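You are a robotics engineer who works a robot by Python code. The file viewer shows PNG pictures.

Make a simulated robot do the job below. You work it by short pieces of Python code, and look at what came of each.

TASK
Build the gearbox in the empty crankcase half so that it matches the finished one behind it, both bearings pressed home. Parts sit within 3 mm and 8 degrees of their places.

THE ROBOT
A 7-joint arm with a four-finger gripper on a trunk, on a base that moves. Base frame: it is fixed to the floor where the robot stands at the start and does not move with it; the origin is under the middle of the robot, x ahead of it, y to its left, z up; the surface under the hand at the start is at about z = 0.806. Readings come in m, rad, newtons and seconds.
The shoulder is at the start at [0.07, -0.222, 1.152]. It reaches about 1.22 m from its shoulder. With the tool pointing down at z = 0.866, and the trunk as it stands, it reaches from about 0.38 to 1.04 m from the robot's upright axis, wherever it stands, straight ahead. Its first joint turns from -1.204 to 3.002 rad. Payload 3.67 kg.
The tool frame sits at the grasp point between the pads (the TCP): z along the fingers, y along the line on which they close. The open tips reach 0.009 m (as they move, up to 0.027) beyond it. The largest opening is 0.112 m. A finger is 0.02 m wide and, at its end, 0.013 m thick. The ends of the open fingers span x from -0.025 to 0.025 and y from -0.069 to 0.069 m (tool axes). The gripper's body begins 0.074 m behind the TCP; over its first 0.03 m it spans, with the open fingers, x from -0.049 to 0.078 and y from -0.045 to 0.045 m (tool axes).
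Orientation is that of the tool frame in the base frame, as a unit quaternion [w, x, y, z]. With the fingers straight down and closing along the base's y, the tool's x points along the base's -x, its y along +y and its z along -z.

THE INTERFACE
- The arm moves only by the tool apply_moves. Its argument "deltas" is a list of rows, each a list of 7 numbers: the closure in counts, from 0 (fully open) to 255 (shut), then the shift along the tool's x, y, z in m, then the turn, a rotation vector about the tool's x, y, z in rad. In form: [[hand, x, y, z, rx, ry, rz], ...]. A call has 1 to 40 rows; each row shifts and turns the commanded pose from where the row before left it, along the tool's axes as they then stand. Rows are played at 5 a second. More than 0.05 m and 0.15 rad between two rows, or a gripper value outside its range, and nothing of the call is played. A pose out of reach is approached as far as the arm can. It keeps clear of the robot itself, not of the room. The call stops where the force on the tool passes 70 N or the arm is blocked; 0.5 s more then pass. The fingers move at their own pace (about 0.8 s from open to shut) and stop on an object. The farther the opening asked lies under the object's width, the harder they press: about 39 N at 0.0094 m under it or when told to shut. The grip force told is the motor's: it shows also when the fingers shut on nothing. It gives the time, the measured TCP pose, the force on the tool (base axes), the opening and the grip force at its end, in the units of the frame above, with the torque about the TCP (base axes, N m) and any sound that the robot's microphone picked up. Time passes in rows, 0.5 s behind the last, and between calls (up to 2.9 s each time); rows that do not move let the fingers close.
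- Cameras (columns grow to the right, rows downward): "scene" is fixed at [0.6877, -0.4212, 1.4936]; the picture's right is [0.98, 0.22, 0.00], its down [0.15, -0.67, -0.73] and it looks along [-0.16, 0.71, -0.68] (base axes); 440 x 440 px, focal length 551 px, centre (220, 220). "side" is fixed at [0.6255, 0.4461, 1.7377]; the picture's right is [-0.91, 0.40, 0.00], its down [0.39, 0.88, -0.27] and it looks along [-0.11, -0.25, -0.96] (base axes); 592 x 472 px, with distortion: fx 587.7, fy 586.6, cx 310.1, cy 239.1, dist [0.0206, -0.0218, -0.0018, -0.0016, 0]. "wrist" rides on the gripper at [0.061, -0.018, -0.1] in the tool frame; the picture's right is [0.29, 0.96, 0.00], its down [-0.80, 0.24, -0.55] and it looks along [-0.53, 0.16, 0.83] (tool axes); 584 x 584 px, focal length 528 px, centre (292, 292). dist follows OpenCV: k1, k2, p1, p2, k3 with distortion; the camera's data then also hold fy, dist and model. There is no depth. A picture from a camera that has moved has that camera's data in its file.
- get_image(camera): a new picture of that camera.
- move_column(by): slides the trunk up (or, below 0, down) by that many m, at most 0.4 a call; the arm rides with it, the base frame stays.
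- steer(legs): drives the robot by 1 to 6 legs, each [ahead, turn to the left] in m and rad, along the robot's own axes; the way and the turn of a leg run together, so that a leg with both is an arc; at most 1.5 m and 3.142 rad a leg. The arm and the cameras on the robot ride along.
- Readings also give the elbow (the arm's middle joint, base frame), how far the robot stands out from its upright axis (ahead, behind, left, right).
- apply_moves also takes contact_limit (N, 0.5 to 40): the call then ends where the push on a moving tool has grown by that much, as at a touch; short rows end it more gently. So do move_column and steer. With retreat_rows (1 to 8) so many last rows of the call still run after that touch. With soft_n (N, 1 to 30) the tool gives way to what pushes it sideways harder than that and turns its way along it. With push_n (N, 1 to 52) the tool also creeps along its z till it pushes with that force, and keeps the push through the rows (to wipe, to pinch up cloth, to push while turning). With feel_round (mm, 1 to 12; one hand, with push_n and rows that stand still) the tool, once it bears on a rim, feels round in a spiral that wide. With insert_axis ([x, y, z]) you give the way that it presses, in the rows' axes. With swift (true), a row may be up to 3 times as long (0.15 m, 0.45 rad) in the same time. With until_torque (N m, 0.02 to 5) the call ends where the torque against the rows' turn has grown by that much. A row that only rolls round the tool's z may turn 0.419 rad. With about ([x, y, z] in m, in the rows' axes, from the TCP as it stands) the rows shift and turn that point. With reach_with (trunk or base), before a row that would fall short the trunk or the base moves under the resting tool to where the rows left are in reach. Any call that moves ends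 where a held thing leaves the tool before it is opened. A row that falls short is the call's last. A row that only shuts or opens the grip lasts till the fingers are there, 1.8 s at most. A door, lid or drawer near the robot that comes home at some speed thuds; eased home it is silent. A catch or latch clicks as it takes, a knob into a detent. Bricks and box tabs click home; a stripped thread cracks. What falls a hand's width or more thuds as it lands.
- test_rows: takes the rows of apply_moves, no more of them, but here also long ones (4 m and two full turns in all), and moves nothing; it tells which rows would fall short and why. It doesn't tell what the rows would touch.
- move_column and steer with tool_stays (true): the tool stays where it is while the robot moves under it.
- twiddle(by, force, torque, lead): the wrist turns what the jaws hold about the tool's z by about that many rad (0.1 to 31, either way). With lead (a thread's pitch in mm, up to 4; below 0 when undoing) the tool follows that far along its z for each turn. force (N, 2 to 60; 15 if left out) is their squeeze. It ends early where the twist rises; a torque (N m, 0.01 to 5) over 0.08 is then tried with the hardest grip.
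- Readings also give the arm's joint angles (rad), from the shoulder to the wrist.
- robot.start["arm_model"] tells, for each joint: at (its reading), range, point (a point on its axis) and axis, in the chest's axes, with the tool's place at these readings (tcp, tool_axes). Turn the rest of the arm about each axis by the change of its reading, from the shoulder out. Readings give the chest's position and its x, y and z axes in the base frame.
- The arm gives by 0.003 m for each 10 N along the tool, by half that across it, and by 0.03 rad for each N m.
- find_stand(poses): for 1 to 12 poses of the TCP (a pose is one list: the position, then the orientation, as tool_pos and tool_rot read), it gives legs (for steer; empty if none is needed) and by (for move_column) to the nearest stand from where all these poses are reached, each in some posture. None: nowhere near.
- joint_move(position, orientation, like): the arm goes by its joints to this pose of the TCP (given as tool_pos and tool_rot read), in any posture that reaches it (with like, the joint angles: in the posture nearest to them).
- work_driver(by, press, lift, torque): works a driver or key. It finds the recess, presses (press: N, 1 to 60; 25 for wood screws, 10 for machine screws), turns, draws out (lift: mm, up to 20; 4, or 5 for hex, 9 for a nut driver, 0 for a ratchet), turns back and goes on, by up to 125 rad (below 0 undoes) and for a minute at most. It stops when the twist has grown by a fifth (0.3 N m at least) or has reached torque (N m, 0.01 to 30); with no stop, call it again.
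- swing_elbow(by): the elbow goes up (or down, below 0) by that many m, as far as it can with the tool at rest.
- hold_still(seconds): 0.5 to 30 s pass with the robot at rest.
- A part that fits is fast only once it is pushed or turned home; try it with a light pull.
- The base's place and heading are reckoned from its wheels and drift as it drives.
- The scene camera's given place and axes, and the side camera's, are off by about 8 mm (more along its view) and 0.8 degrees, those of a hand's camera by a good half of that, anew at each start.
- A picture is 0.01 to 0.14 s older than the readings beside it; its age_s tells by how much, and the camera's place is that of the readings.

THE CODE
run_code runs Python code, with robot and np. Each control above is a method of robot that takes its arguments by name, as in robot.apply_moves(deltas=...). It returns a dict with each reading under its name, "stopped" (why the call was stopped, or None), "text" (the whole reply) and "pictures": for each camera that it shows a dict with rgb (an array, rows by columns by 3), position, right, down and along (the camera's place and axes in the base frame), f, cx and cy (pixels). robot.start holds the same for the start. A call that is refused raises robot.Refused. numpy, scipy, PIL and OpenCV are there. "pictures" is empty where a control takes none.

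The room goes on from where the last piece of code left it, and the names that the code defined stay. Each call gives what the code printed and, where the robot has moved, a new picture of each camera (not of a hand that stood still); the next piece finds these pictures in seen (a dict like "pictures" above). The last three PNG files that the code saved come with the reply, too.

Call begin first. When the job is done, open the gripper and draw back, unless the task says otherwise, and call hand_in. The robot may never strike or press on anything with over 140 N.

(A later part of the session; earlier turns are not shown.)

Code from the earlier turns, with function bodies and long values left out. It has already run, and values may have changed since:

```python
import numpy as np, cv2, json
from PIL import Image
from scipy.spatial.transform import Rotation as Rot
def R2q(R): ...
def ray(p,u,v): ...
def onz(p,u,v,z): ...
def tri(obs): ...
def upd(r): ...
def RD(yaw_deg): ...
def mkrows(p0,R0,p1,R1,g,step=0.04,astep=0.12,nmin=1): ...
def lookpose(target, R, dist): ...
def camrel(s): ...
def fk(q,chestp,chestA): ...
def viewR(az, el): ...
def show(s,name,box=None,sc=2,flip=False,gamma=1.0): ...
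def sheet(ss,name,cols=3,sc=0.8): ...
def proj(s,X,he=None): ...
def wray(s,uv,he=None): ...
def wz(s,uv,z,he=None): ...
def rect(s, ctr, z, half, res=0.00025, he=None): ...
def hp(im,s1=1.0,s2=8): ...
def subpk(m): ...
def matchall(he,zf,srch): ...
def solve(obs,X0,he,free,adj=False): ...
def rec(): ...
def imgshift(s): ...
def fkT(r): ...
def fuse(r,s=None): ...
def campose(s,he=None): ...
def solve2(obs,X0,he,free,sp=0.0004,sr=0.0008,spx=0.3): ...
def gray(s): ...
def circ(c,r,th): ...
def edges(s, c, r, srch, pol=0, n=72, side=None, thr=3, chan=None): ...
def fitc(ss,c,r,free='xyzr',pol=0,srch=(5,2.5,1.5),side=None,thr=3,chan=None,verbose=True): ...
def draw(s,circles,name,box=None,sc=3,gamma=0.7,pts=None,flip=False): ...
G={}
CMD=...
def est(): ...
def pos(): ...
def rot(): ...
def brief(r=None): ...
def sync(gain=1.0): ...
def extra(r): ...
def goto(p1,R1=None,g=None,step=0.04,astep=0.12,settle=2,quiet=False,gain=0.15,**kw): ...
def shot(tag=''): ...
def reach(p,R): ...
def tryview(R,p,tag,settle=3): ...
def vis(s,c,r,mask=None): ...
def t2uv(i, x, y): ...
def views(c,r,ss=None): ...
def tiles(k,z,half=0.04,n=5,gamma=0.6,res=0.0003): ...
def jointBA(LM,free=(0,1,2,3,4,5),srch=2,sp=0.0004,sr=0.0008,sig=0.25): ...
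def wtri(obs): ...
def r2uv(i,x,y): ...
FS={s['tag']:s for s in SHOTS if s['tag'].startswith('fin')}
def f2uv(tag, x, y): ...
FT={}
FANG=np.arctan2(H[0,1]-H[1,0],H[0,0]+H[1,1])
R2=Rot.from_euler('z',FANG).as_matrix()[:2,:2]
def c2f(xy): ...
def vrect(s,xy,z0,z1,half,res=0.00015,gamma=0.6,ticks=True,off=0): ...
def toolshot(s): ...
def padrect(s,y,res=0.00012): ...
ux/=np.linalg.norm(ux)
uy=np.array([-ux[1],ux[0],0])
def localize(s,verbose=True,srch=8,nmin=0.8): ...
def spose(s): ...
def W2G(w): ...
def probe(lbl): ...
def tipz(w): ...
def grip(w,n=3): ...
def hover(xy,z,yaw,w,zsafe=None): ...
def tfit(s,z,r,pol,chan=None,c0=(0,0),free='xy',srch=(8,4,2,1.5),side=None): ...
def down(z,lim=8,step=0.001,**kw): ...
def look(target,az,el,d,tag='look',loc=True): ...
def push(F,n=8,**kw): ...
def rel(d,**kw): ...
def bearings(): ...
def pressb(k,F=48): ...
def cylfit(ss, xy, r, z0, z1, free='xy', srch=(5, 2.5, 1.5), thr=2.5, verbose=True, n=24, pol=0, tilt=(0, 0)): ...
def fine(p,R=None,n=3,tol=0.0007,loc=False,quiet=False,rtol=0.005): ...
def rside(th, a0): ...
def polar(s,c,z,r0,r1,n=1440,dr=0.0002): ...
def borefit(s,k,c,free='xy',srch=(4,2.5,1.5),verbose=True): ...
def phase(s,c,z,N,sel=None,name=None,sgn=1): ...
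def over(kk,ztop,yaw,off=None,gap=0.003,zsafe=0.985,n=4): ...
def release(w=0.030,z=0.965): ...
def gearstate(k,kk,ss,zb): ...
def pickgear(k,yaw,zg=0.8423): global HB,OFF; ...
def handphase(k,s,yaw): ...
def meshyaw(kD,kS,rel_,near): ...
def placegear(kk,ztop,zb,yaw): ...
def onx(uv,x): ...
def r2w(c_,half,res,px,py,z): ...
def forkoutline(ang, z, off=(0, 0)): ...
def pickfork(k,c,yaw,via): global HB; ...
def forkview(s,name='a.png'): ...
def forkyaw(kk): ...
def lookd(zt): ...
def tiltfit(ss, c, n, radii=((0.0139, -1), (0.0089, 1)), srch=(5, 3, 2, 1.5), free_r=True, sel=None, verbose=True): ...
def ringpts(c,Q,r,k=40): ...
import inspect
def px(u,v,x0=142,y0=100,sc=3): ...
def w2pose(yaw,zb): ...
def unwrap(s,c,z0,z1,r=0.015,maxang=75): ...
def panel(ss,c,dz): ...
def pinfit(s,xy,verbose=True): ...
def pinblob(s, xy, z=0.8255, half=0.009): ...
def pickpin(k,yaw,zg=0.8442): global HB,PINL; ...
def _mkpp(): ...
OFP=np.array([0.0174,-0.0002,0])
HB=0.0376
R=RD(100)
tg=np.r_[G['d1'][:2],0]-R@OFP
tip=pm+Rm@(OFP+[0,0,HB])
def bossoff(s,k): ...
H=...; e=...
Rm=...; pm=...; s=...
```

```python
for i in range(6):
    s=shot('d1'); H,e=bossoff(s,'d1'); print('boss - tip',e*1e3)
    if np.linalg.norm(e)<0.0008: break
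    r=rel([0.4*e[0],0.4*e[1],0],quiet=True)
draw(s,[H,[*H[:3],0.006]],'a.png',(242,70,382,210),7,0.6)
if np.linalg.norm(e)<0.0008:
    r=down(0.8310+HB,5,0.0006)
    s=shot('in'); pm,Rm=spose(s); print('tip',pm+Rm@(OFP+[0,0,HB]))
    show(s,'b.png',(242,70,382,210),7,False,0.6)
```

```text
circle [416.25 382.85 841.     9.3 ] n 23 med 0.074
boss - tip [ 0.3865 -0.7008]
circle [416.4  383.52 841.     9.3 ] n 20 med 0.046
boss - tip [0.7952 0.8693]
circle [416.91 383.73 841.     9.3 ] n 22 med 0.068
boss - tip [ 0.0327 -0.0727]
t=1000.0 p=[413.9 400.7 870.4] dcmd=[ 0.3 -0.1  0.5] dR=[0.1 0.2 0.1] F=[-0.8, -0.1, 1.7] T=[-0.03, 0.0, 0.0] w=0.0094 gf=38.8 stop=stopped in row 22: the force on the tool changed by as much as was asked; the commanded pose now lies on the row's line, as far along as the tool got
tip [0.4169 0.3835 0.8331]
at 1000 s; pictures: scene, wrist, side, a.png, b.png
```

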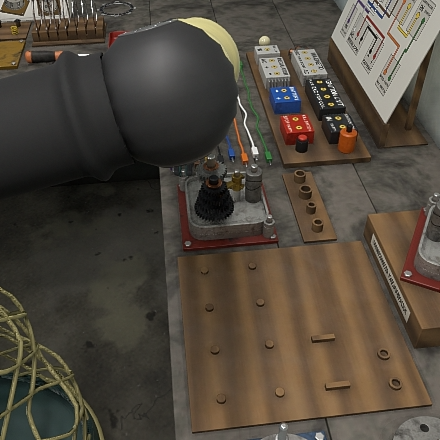

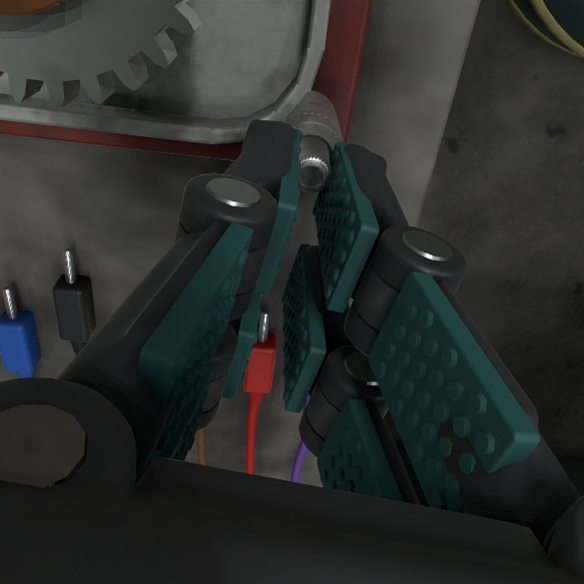

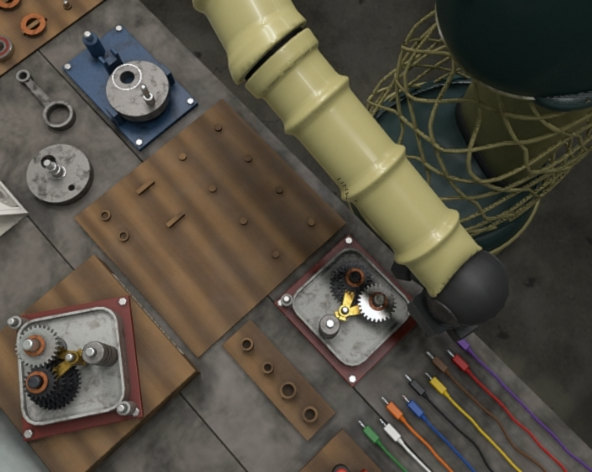

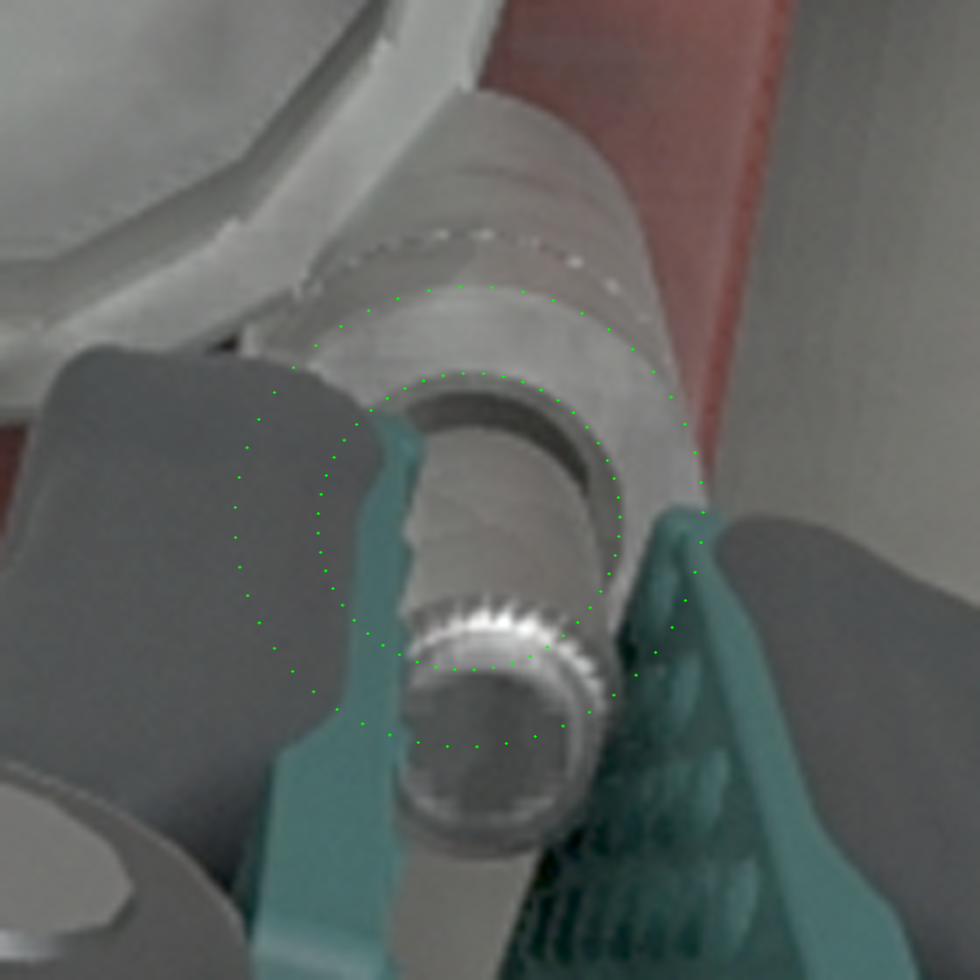

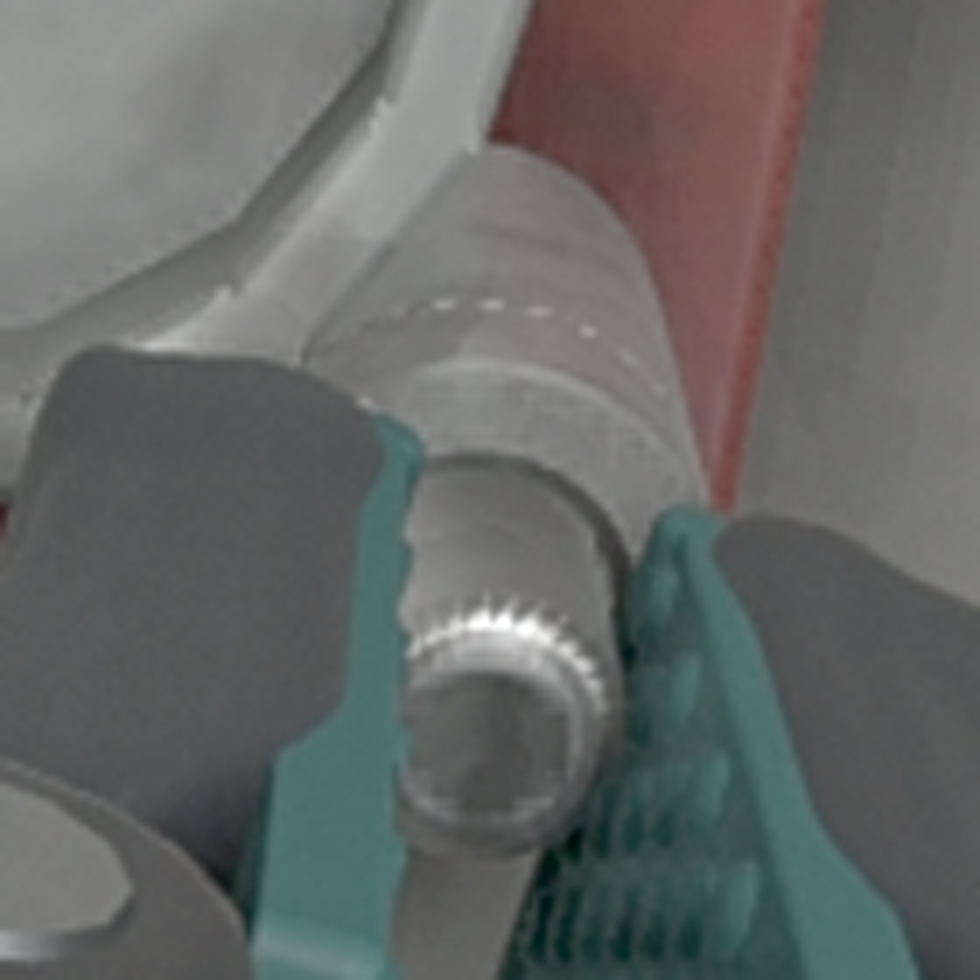

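```python
r=push(14,10)
s=shot('in'); pm,Rm=spose(s); print('tip',pm+Rm@(OFP+[0,0,HB]))
r=release(0.022,0.99)
r=grip(0.112,4)
```

```text
t=1002.2 p=[413.2 401.  870.8] dcmd=[-0.4  0.3  0.9] dR=[-0.2  0.1  0.1] F=[-0.8, 1.0, 12.4] T=[-0.23, -0.01, -0.04] w=0.0094 gf=38.7 stop=None
   >> mean force: [0.29, -0.01, 12.53]
tip [0.4164 0.3836 0.8333]
t=1004.1 p=[413.7 400.4 870.5] dcmd=[ 0.  -0.3  0.2] dR=[0.1 0.2 0.2] F=[-0.4, -0.3, -0.2] T=[-0.01, -0.02, 0.04] w=0.0216 gf=0.1 stop=None
t=1011.1 p=[413.3 401.5 987.3] dcmd=[-0.4  1.  -2.7] dR=[0.  0.1 0.1] F=[-0.3, 0.6, 0.1] T=[-0.03, 0.02, 0.02] w=0.1116 gf=0.0 stop=None
at 1011 s; pictures: scene, wrist, side
```

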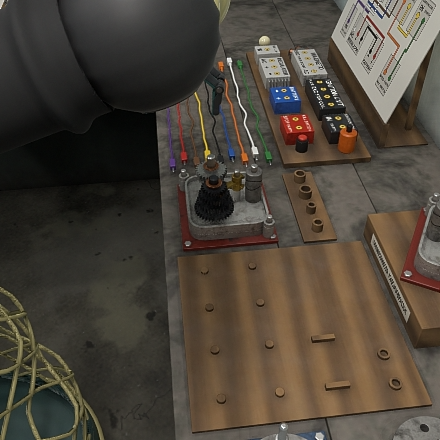

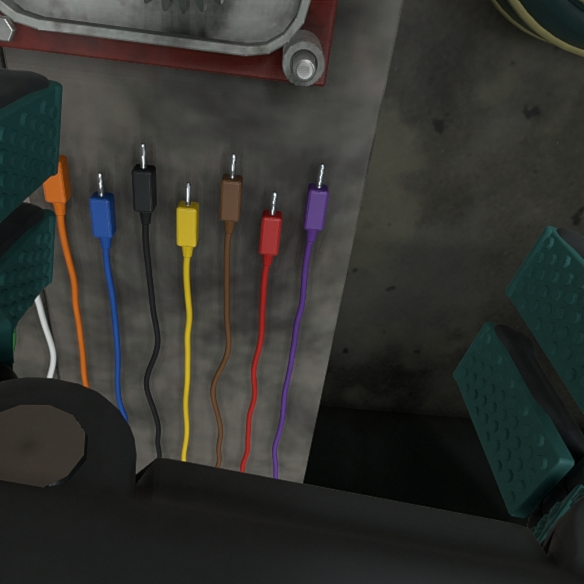

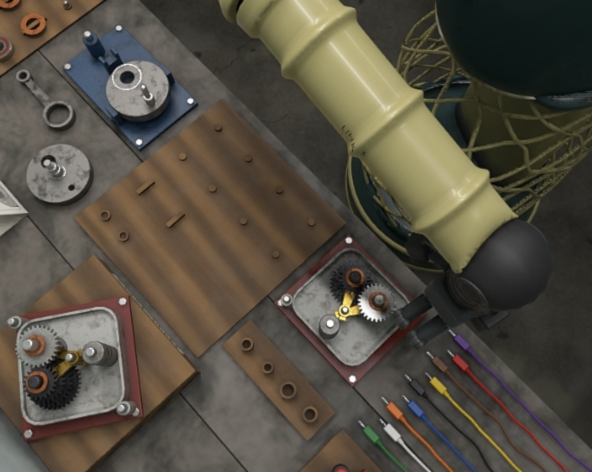

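```python
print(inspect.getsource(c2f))
Rf=Rot.from_euler('z',FANG,degrees=True).as_matrix()
o=c2f(np.array([0.5,0.33,0.85])); print(o)
def f2c(X): return Rf.T@(np.array(X)-o)+np.array([0.5,0.33,0.85])
for k in FT: print(k,f2c(FT[k]))
r=goto([0.50,0.33,1.04],RD(100),quiet=True,gain=0)
MP={}
for k,q in FS.items():
    P_,R_=spose(q); MP[k]=(f2c(P_),Rf.T@R_); print(k,MP[k][0],MP[k][1][:,2],reach(*MP[k])[1][:120])
```

```text
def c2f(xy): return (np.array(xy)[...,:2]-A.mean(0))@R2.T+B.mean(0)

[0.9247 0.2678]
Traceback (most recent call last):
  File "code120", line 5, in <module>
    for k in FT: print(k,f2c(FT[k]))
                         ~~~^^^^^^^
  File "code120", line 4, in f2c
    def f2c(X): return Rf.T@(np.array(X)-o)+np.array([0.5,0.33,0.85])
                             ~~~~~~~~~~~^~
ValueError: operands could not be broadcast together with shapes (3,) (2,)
at 1011 s; pictures: none, as the robot has not moved
```

```python
o=np.r_[c2f(np.array([0.5,0.33])),0.90]
for k in FT: print(k,f2c(FT[k]))
r=goto([0.50,0.33,1.04],RD(100),quiet=True,gain=0)
MP={}
for k,q in FS.items():
    P_,R_=spose(q); MP[k]=(f2c(P_),Rf.T@R_); print(k,MP[k][0],MP[k][1][:,2],reach(*MP[k])[1][:120])
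```

```text
SS [0.504  0.297  0.9156]
DS [0.5159 0.3432 0.9058]
drum [0.4386 0.3386 0.9056]
rod [0.4675 0.331  0.8976]
d1 [0.5388 0.2384 0.8522]
d2 [0.4422 0.4159 0.8527]
fin0 [0.391  0.2894 0.9838] [-0.0013 -0.0006 -1.    ] every row is in reach
fin_17_68 [0.3611 0.287  0.9129] [ 0.5441  0.1419 -0.8269] every row is in reach
fin_55_68 [0.4058 0.2225 0.9127] [ 0.3447  0.4505 -0.8235] every row is in reach
fin_90_68 [0.4743 0.1939 0.9113] [ 0.0212  0.5637 -0.8257] every row is in reach
fin_55_60 [0.3997 0.213  0.9393] [ 0.277   0.3511 -0.8944] every row is in reach
fin_17_55 [0.3574 0.2872 0.9498] [ 0.3537  0.0928 -0.9307] every row is in reach
fin_-15_68 [0.3685 0.3608 0.9103] [ 0.535  -0.1672 -0.8281] every row is in reach
fin_-42_68 [0.3979 0.4098 0.9127] [ 0.4062 -0.3995 -0.8218] would fall short: row 20, 21, 22, 23, 24 (row 20: joint 2, 6 at its end (1 is at the shoulder); short by 0.005 m and 0.0
at 1012 s; pictures: scene, wrist, side
```

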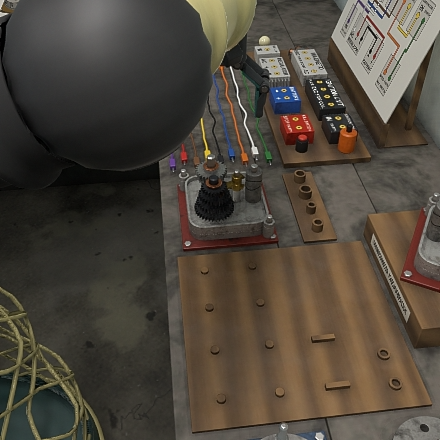

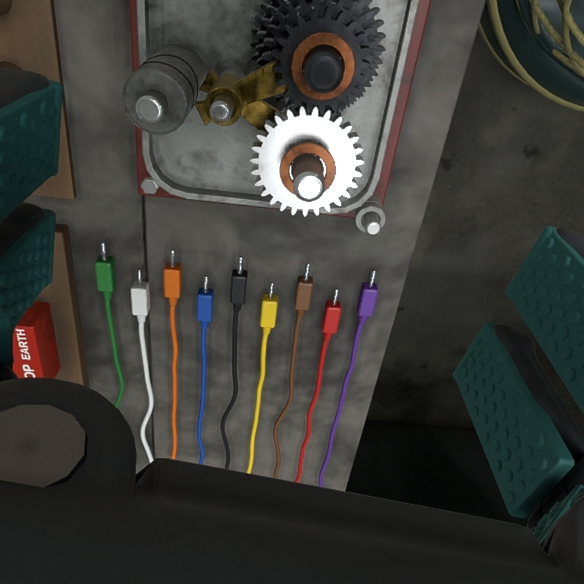

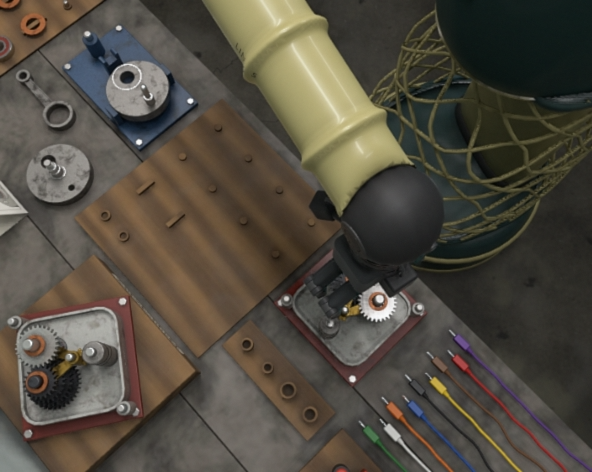

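```python
print(FANG,np.degrees(np.arctan2(R2[1,0],R2[0,0])))
Rf=np.eye(3); Rf[:2,:2]=R2
for k in FT: print(k,f2c(FT[k]))
print({k:G[k][:2] for k in G})
MP={}
for k,q in FS.items():
    P_,R_=spose(q); MP[k]=(f2c(P_),Rf.T@R_); print(k,MP[k][0],MP[k][1][:,2],reach(*MP[k])[1][:120])
```

```text
2.5838478426281117 148.0435762865737
SS [0.478  0.3549 0.9156]
DS [0.4944 0.3101 0.9058]
drum [0.5555 0.3578 0.9056]
rod [0.5273 0.3476 0.8976]
d1 [0.4161 0.3835 0.8522]
d2 [0.5963 0.292  0.8527]
{'pb': array([0.4942, 0.31  ]), 'ps': array([0.4778, 0.355 ]), 'rod': array([0.5273, 0.3476]), 'drum': array([0.5554, 0.3578]), 'pbh': array([0.4942, 0.31  ]), 'psh': array([0.4778, 0.355 ]), 'd1o': array([0.4163, 0.3835]), 'd1': array([0.4163, 0.3835]), 'd2o': array([0.5966, 0.292 ]), 'd2': array([0.5965, 0.292 ])}
fin0 [0.5668 0.4253 0.9838] [ 0.0007  0.0012 -1.    ] every row is in reach
fin_17_68 [0.5901 0.4442 0.9129] [-0.3677 -0.4254 -0.8269] would fall short: row 14, 15, 16, 17 (row 14: joint 2 at its end (1 is at the shoulder); short by 0.006 m and 0.07 rad; 
fin_55_68 [0.5166 0.472  0.9127] [-0.0286 -0.5665 -0.8235] would fall short: row 15, 16, 17, 18, 19, 20, 21, 22, 23 (row 15: joint 2 at its end (1 is at the shoulder); short by 0.
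fin_90_68 [0.444  0.4567 0.9113] [ 0.3022 -0.4764 -0.8257] would fall short: row 19, 20, 21, 22, 23, 24, 25, 26 (row 19: joint 2, 6 at its end (1 is at the shoulder); short by 0.0
fin_55_60 [0.5163 0.4833 0.9393] [-0.0291 -0.4463 -0.8944] would fall short: row 15, 16, 17, 18, 19, 20, 21, 22 (row 15: joint 2 at its end (1 is at the shoulder); short by 0.003 
fin_17_55 [0.5932 0.4461 0.9498] [-0.2388 -0.277  -0.9307] would fall short: row 16, 17 (row 16: joint 2 at its end (1 is at the shoulder); short by 0.005 m and 0.052 rad; no clea
fin_-15_68 [0.6258 0.3792 0.9103] [-0.5355 -0.1656 -0.8281] every row is in reach
fin_-42_68 [0.6294 0.3222 0.9127] [-0.5611  0.0988 -0.8218] every row is in reach
at 1012 s; pictures: scene, wrist, side
```

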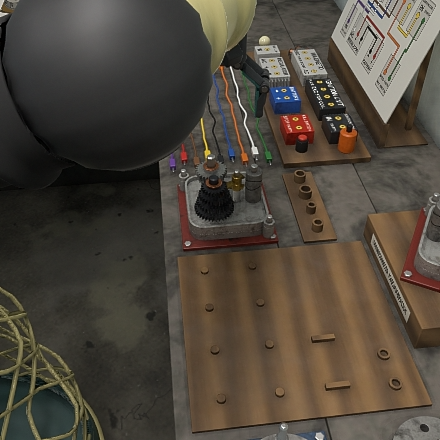

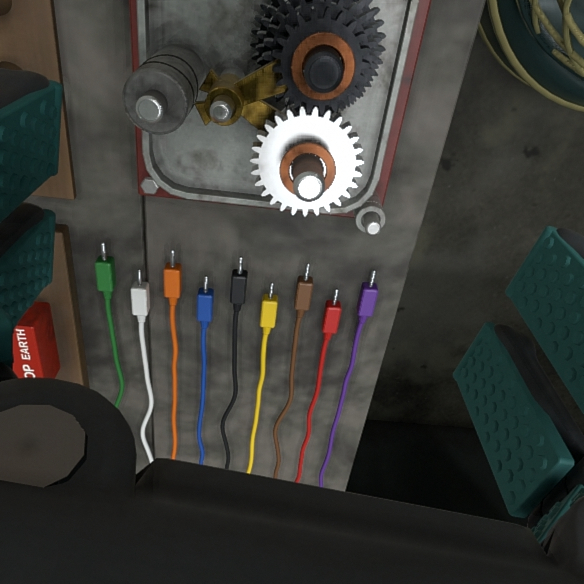

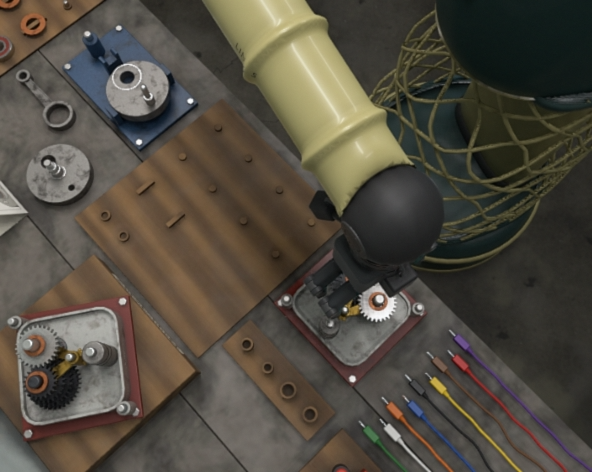

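```python
p,R=MP['fin_-42_68']
r=goto([p[0],p[1],1.04],R,astep=0.10,quiet=True,gain=0)
r=goto(p,R,step=0.02,contact_limit=8) if False else goto(p+[0,0,0.03],R,step=0.02)
r=goto(p,R,step=0.006,contact_limit=6)
m1=fine(p,R,n=2,loc=True)
p,R=MP['fin_-15_68']
r=goto(p+[0.005,0,0.015],R,step=0.012,astep=0.06,quiet=True)
m2=fine(p,R,n=3,loc=True)
def crop(q,box=(112,130,472,440),sc=2.2):
    x0,y0,x1,y1=box; im=(255*(q['rgb'][y0:y1,x0:x1]/255.)**0.6).astype(np.uint8)
    return cv2.resize(im,None,fx=sc,fy=sc,interpolation=cv2.INTER_CUBIC)[::-1,::-1]
Image.fromarray(np.hstack([crop(m1),crop(FS['fin_-42_68'])])).save('a.png')
Image.fromarray(np.hstack([crop(m2),crop(FS['fin_-15_68'])])).save('b.png')
```

```text
t=1016.9 p=[629.3 323.8 939.7] dcmd=[-0.1  1.6 -3. ] dR=[0.1 0.3 0.3] F=[0.8, 0.2, -0.2] T=[0.02, 0.01, 0.01] w=0.1116 gf=0.1 stop=None
t=1018.6 p=[629.9 323.2 910.4] dcmd=[ 0.5  1.  -2.3] dR=[0.  0.3 0.2] F=[-0.2, 0.3, -0.8] T=[0.03, 0.02, 0.02] w=0.1116 gf=0.1 stop=None
fine it 1 err [-0.02  0.63  0.31] rot [0.6 4.1 2.8] loc
fine it 3 err [-0.26  0.07  0.76] rot [ 3.1 -0.2  4.2] loc
at 1024 s; pictures: scene, wrist, side, a.png, b.png
```

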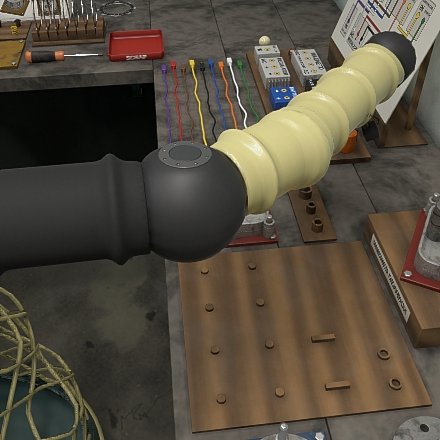

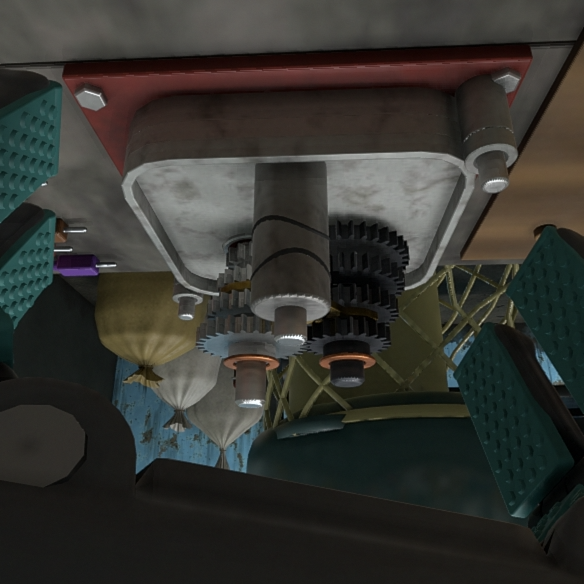

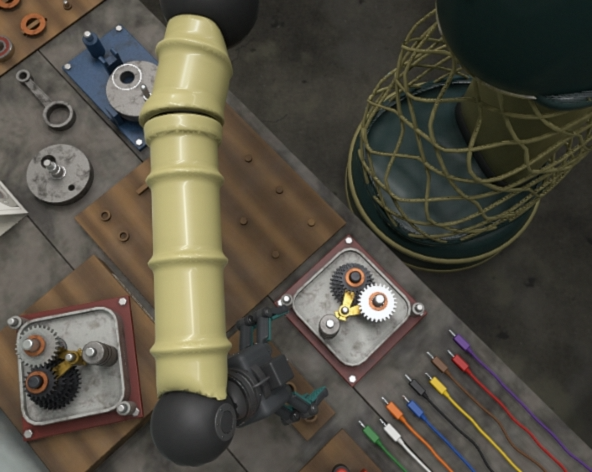

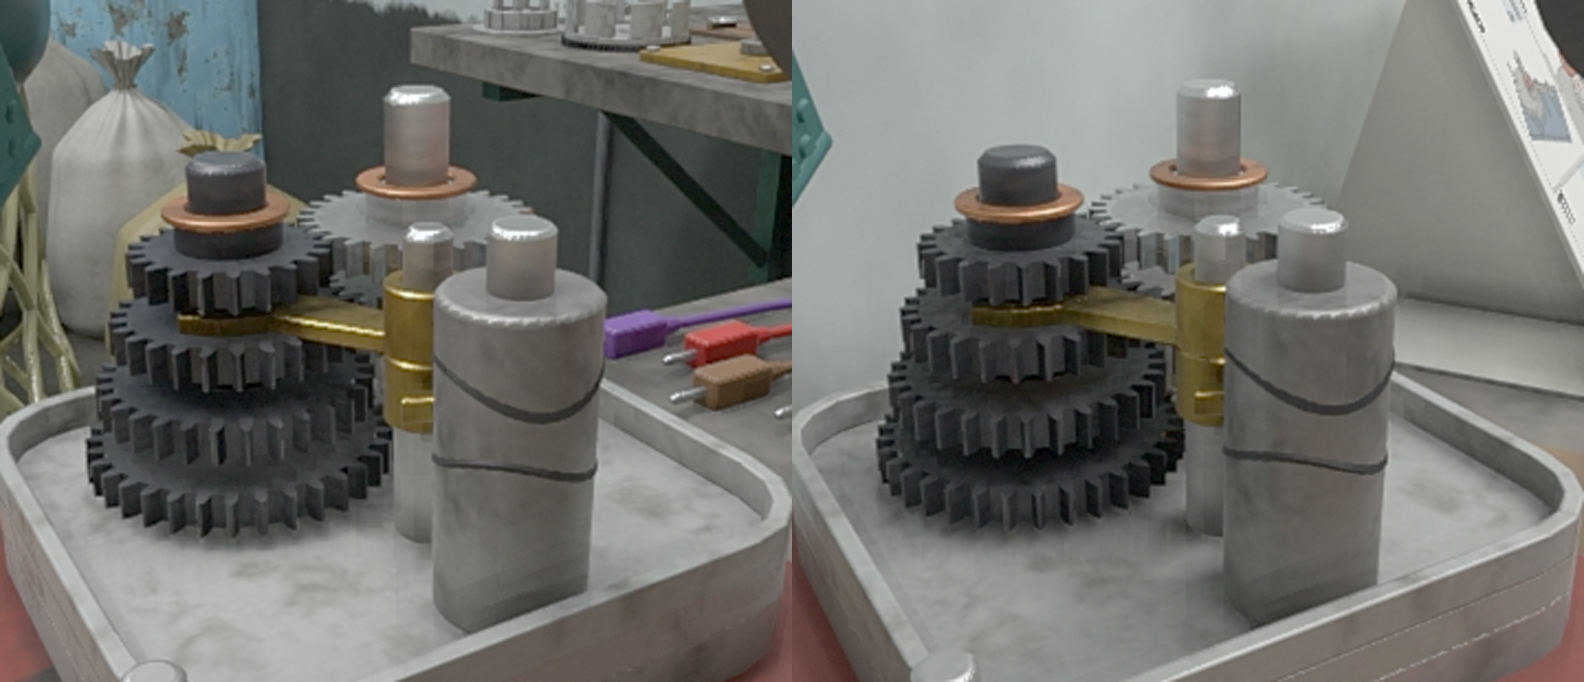

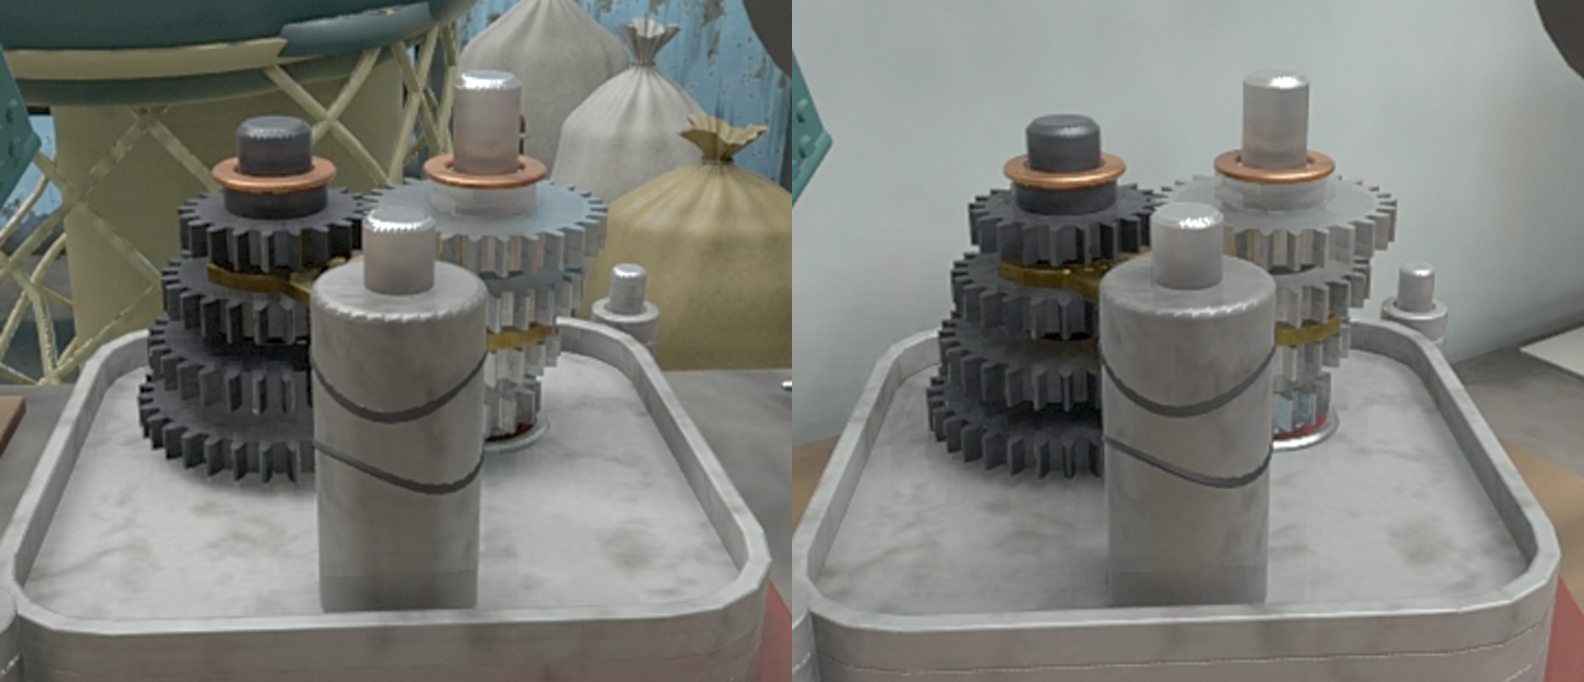

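```python
r=goto(CMD['p']+[0.01,0,0.13],step=0.025,quiet=True,gain=0)
tgt=np.r_[G['rod'][:2],0.877]
Rv=viewR(165,25); pv=lookpose(tgt,Rv,0.27); print(pv,reach(pv,Rv)[1][:100])
m3=look(tgt,165,25,0.27,'top')
def caserect(q,z,model,half=0.055,res=0.00014):
    a=np.arange(-half,half,res); ctr=np.r_[G['rod'][:2],z]-0.012*ux
    X=ctr+a[None,:,None]*ux-a[:,None,None]*uy
    if model: X=np.concatenate([c2f(X),X[...,2:]+0.05],-1)
    uv=proj(q,X).astype(np.float32); im=cv2.remap(q['rgb'],uv[...,0],uv[...,1],cv2.INTER_CUBIC)
    return (255*(im/255.)**0.6).astype(np.uint8)
Image.fromarray(np.hstack([caserect(m3,0.878,False),caserect(FS['fin0'],0.878,True)])).save('a.png')
```

```text
[0.5912 0.3308 1.0133] every row is in reach
loc n=58 adj=[-0.82 -0.52 -0.27 -0.29  0.09  0.92] med=0.09px
at 1028 s; pictures: scene, wrist, side, a.png
```

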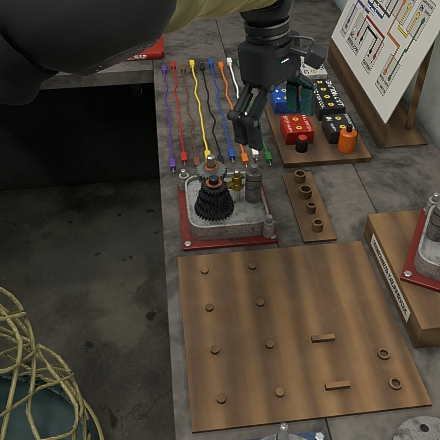

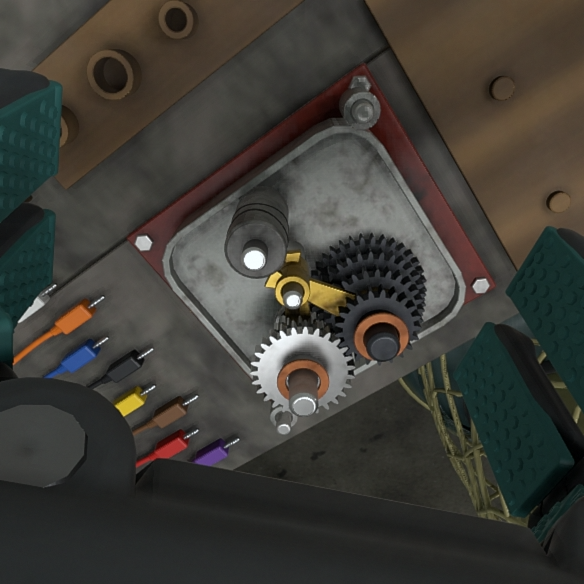

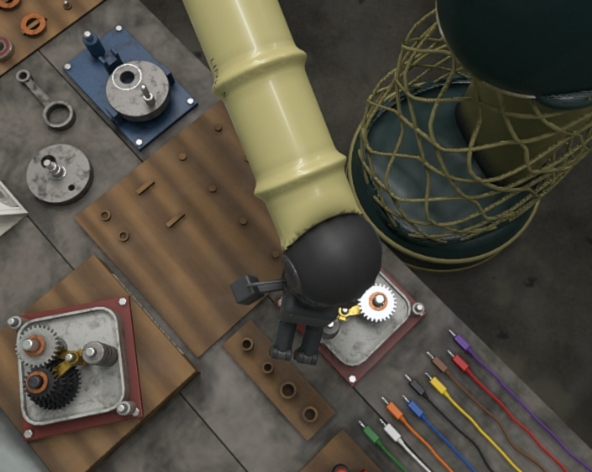

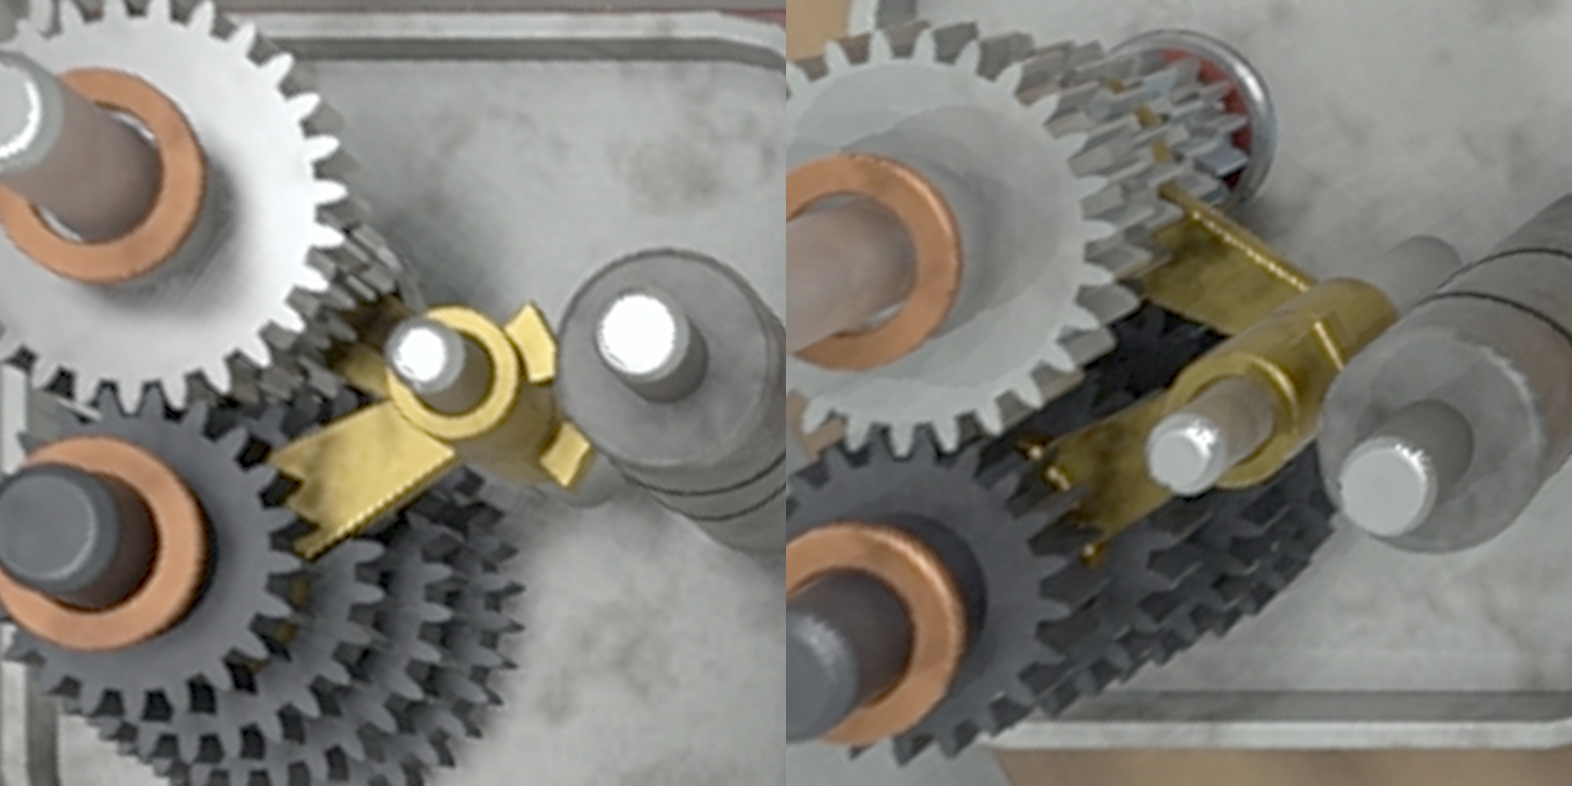

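```python
r=goto(CMD['p']+[0,0,0.06],quiet=True,gain=0,settle=0)
r=goto([0.60,0.15,1.08],RD(90),quiet=True,gain=0,settle=0)
p0=np.array(robot.start['tool_pos']) if 'tool_pos' in robot.start else None; print(p0)
print(reach([0.55,-0.08,1.08],RD(20))[1][:100])
r=goto([0.55,-0.08,1.08],RD(20),gain=0,settle=3)
r=robot.hold_still(seconds=2)
sd=robot.get_image(camera='side')['pictures']['side']['rgb']; sc_=robot.get_image(camera='scene')['pictures']['scene']['rgb']
st=robot.start['pictures']
Image.fromarray(np.hstack([st['side']['rgb'],sd])).resize((1776,708)).save('a.png')
Image.fromarray(np.hstack([st['scene']['rgb'],sc_])).resize((1540,770)).save('b.png')
```

```text
[0.6276 0.1075 1.1595]
every row is in reach
t=1034.4 p=[ 549.8  -79.  1079.5] dcmd=[-0.2  1.  -0.5] dR=[ 0.   0.1 -0. ] F=[-0.8, -0.5, 1.0] T=[-0.04, -0.03, 0.01] w=0.1116 gf=0.2 stop=None
at 1036 s; pictures: scene, wrist, side, a.png, b.png
```

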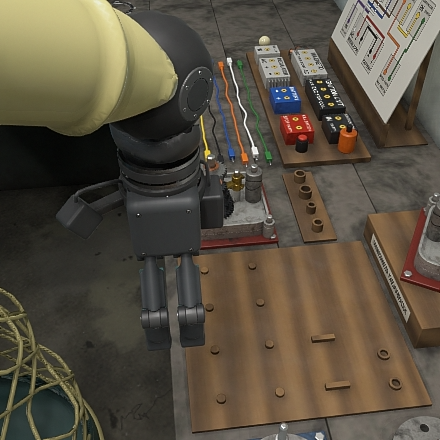

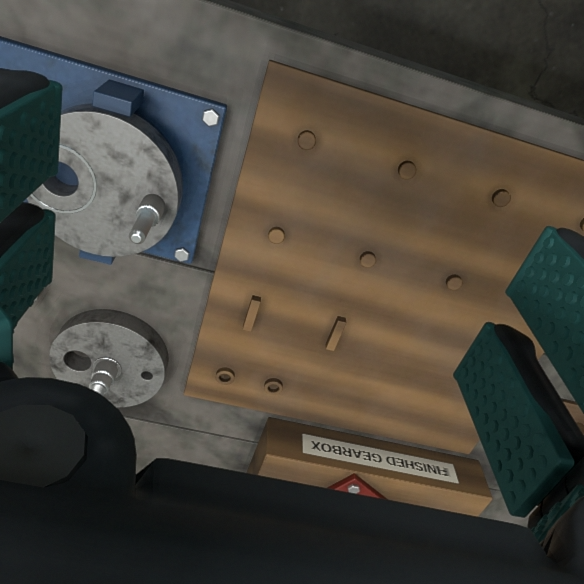

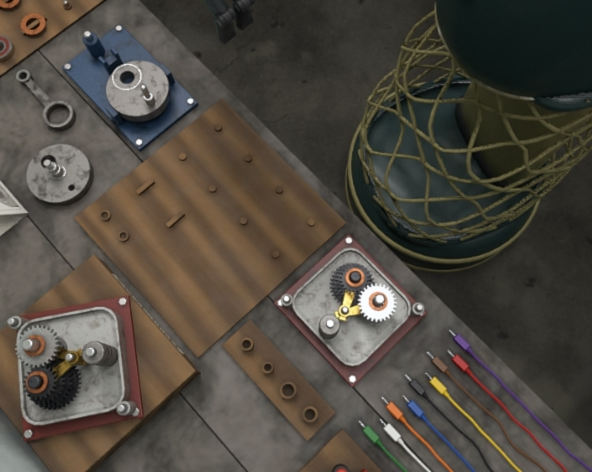

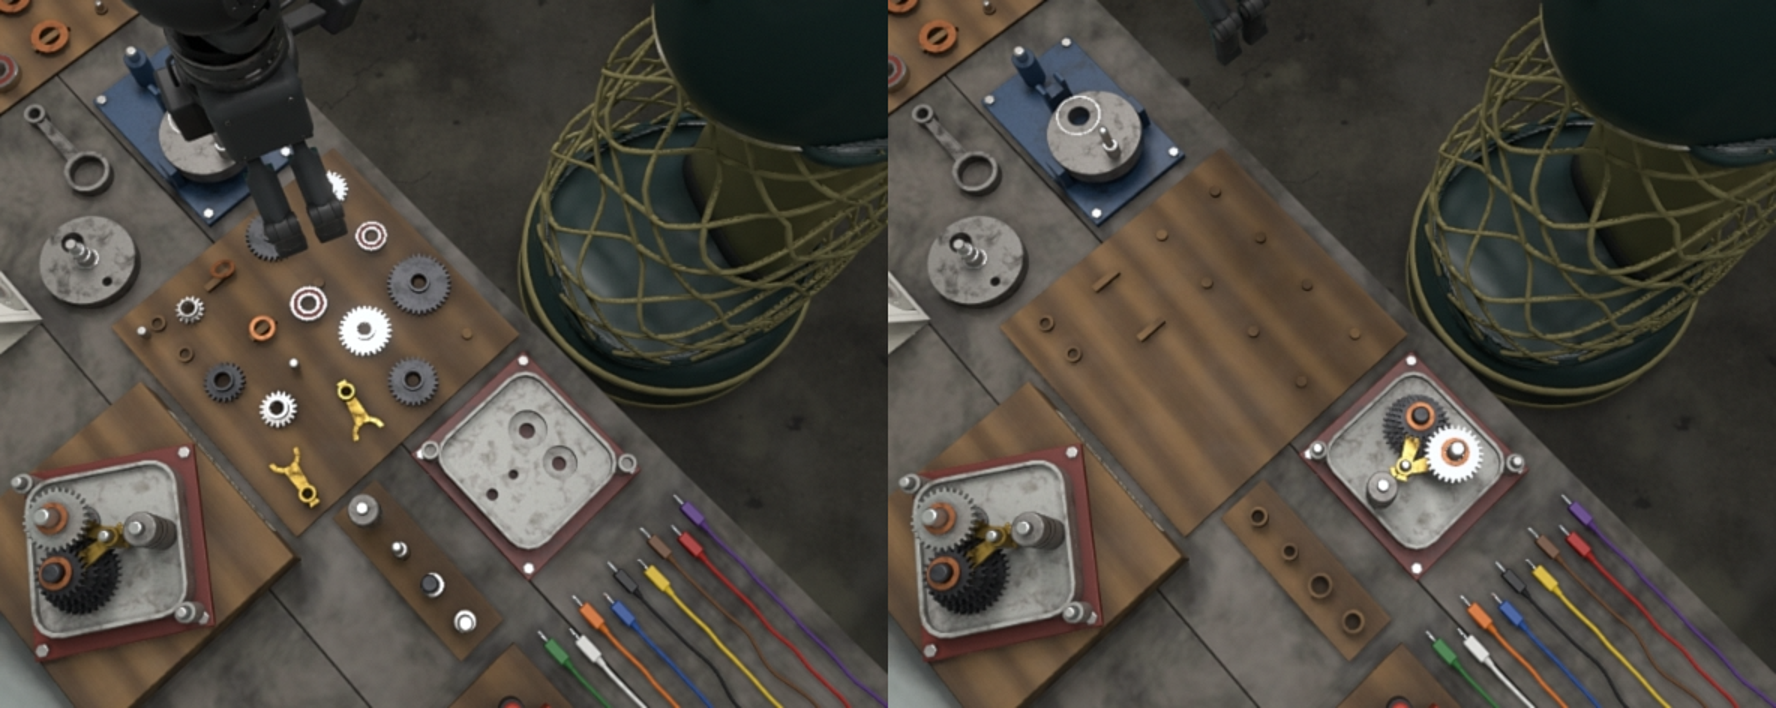

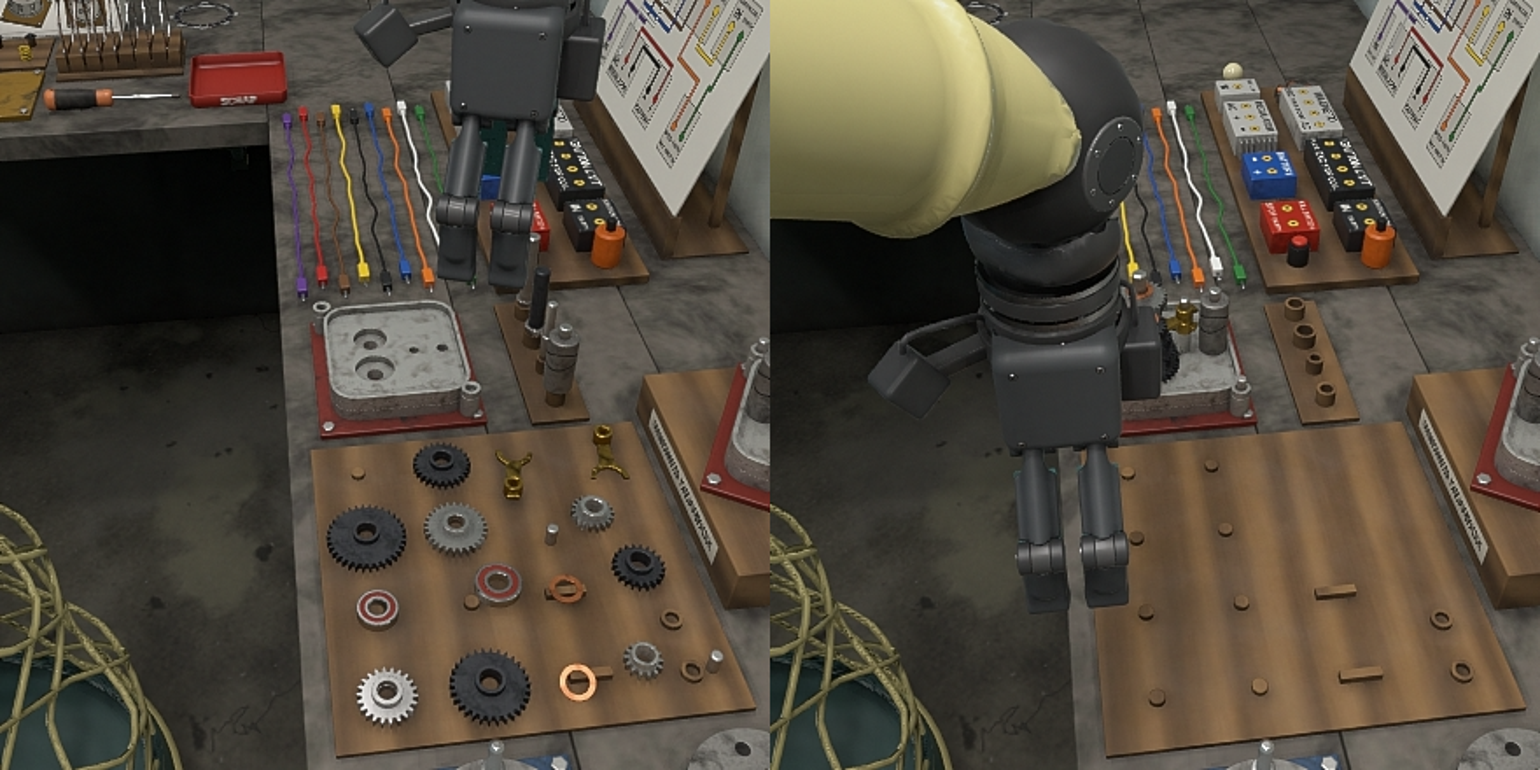

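Request:
hand_in()

```text
Handed in.
```

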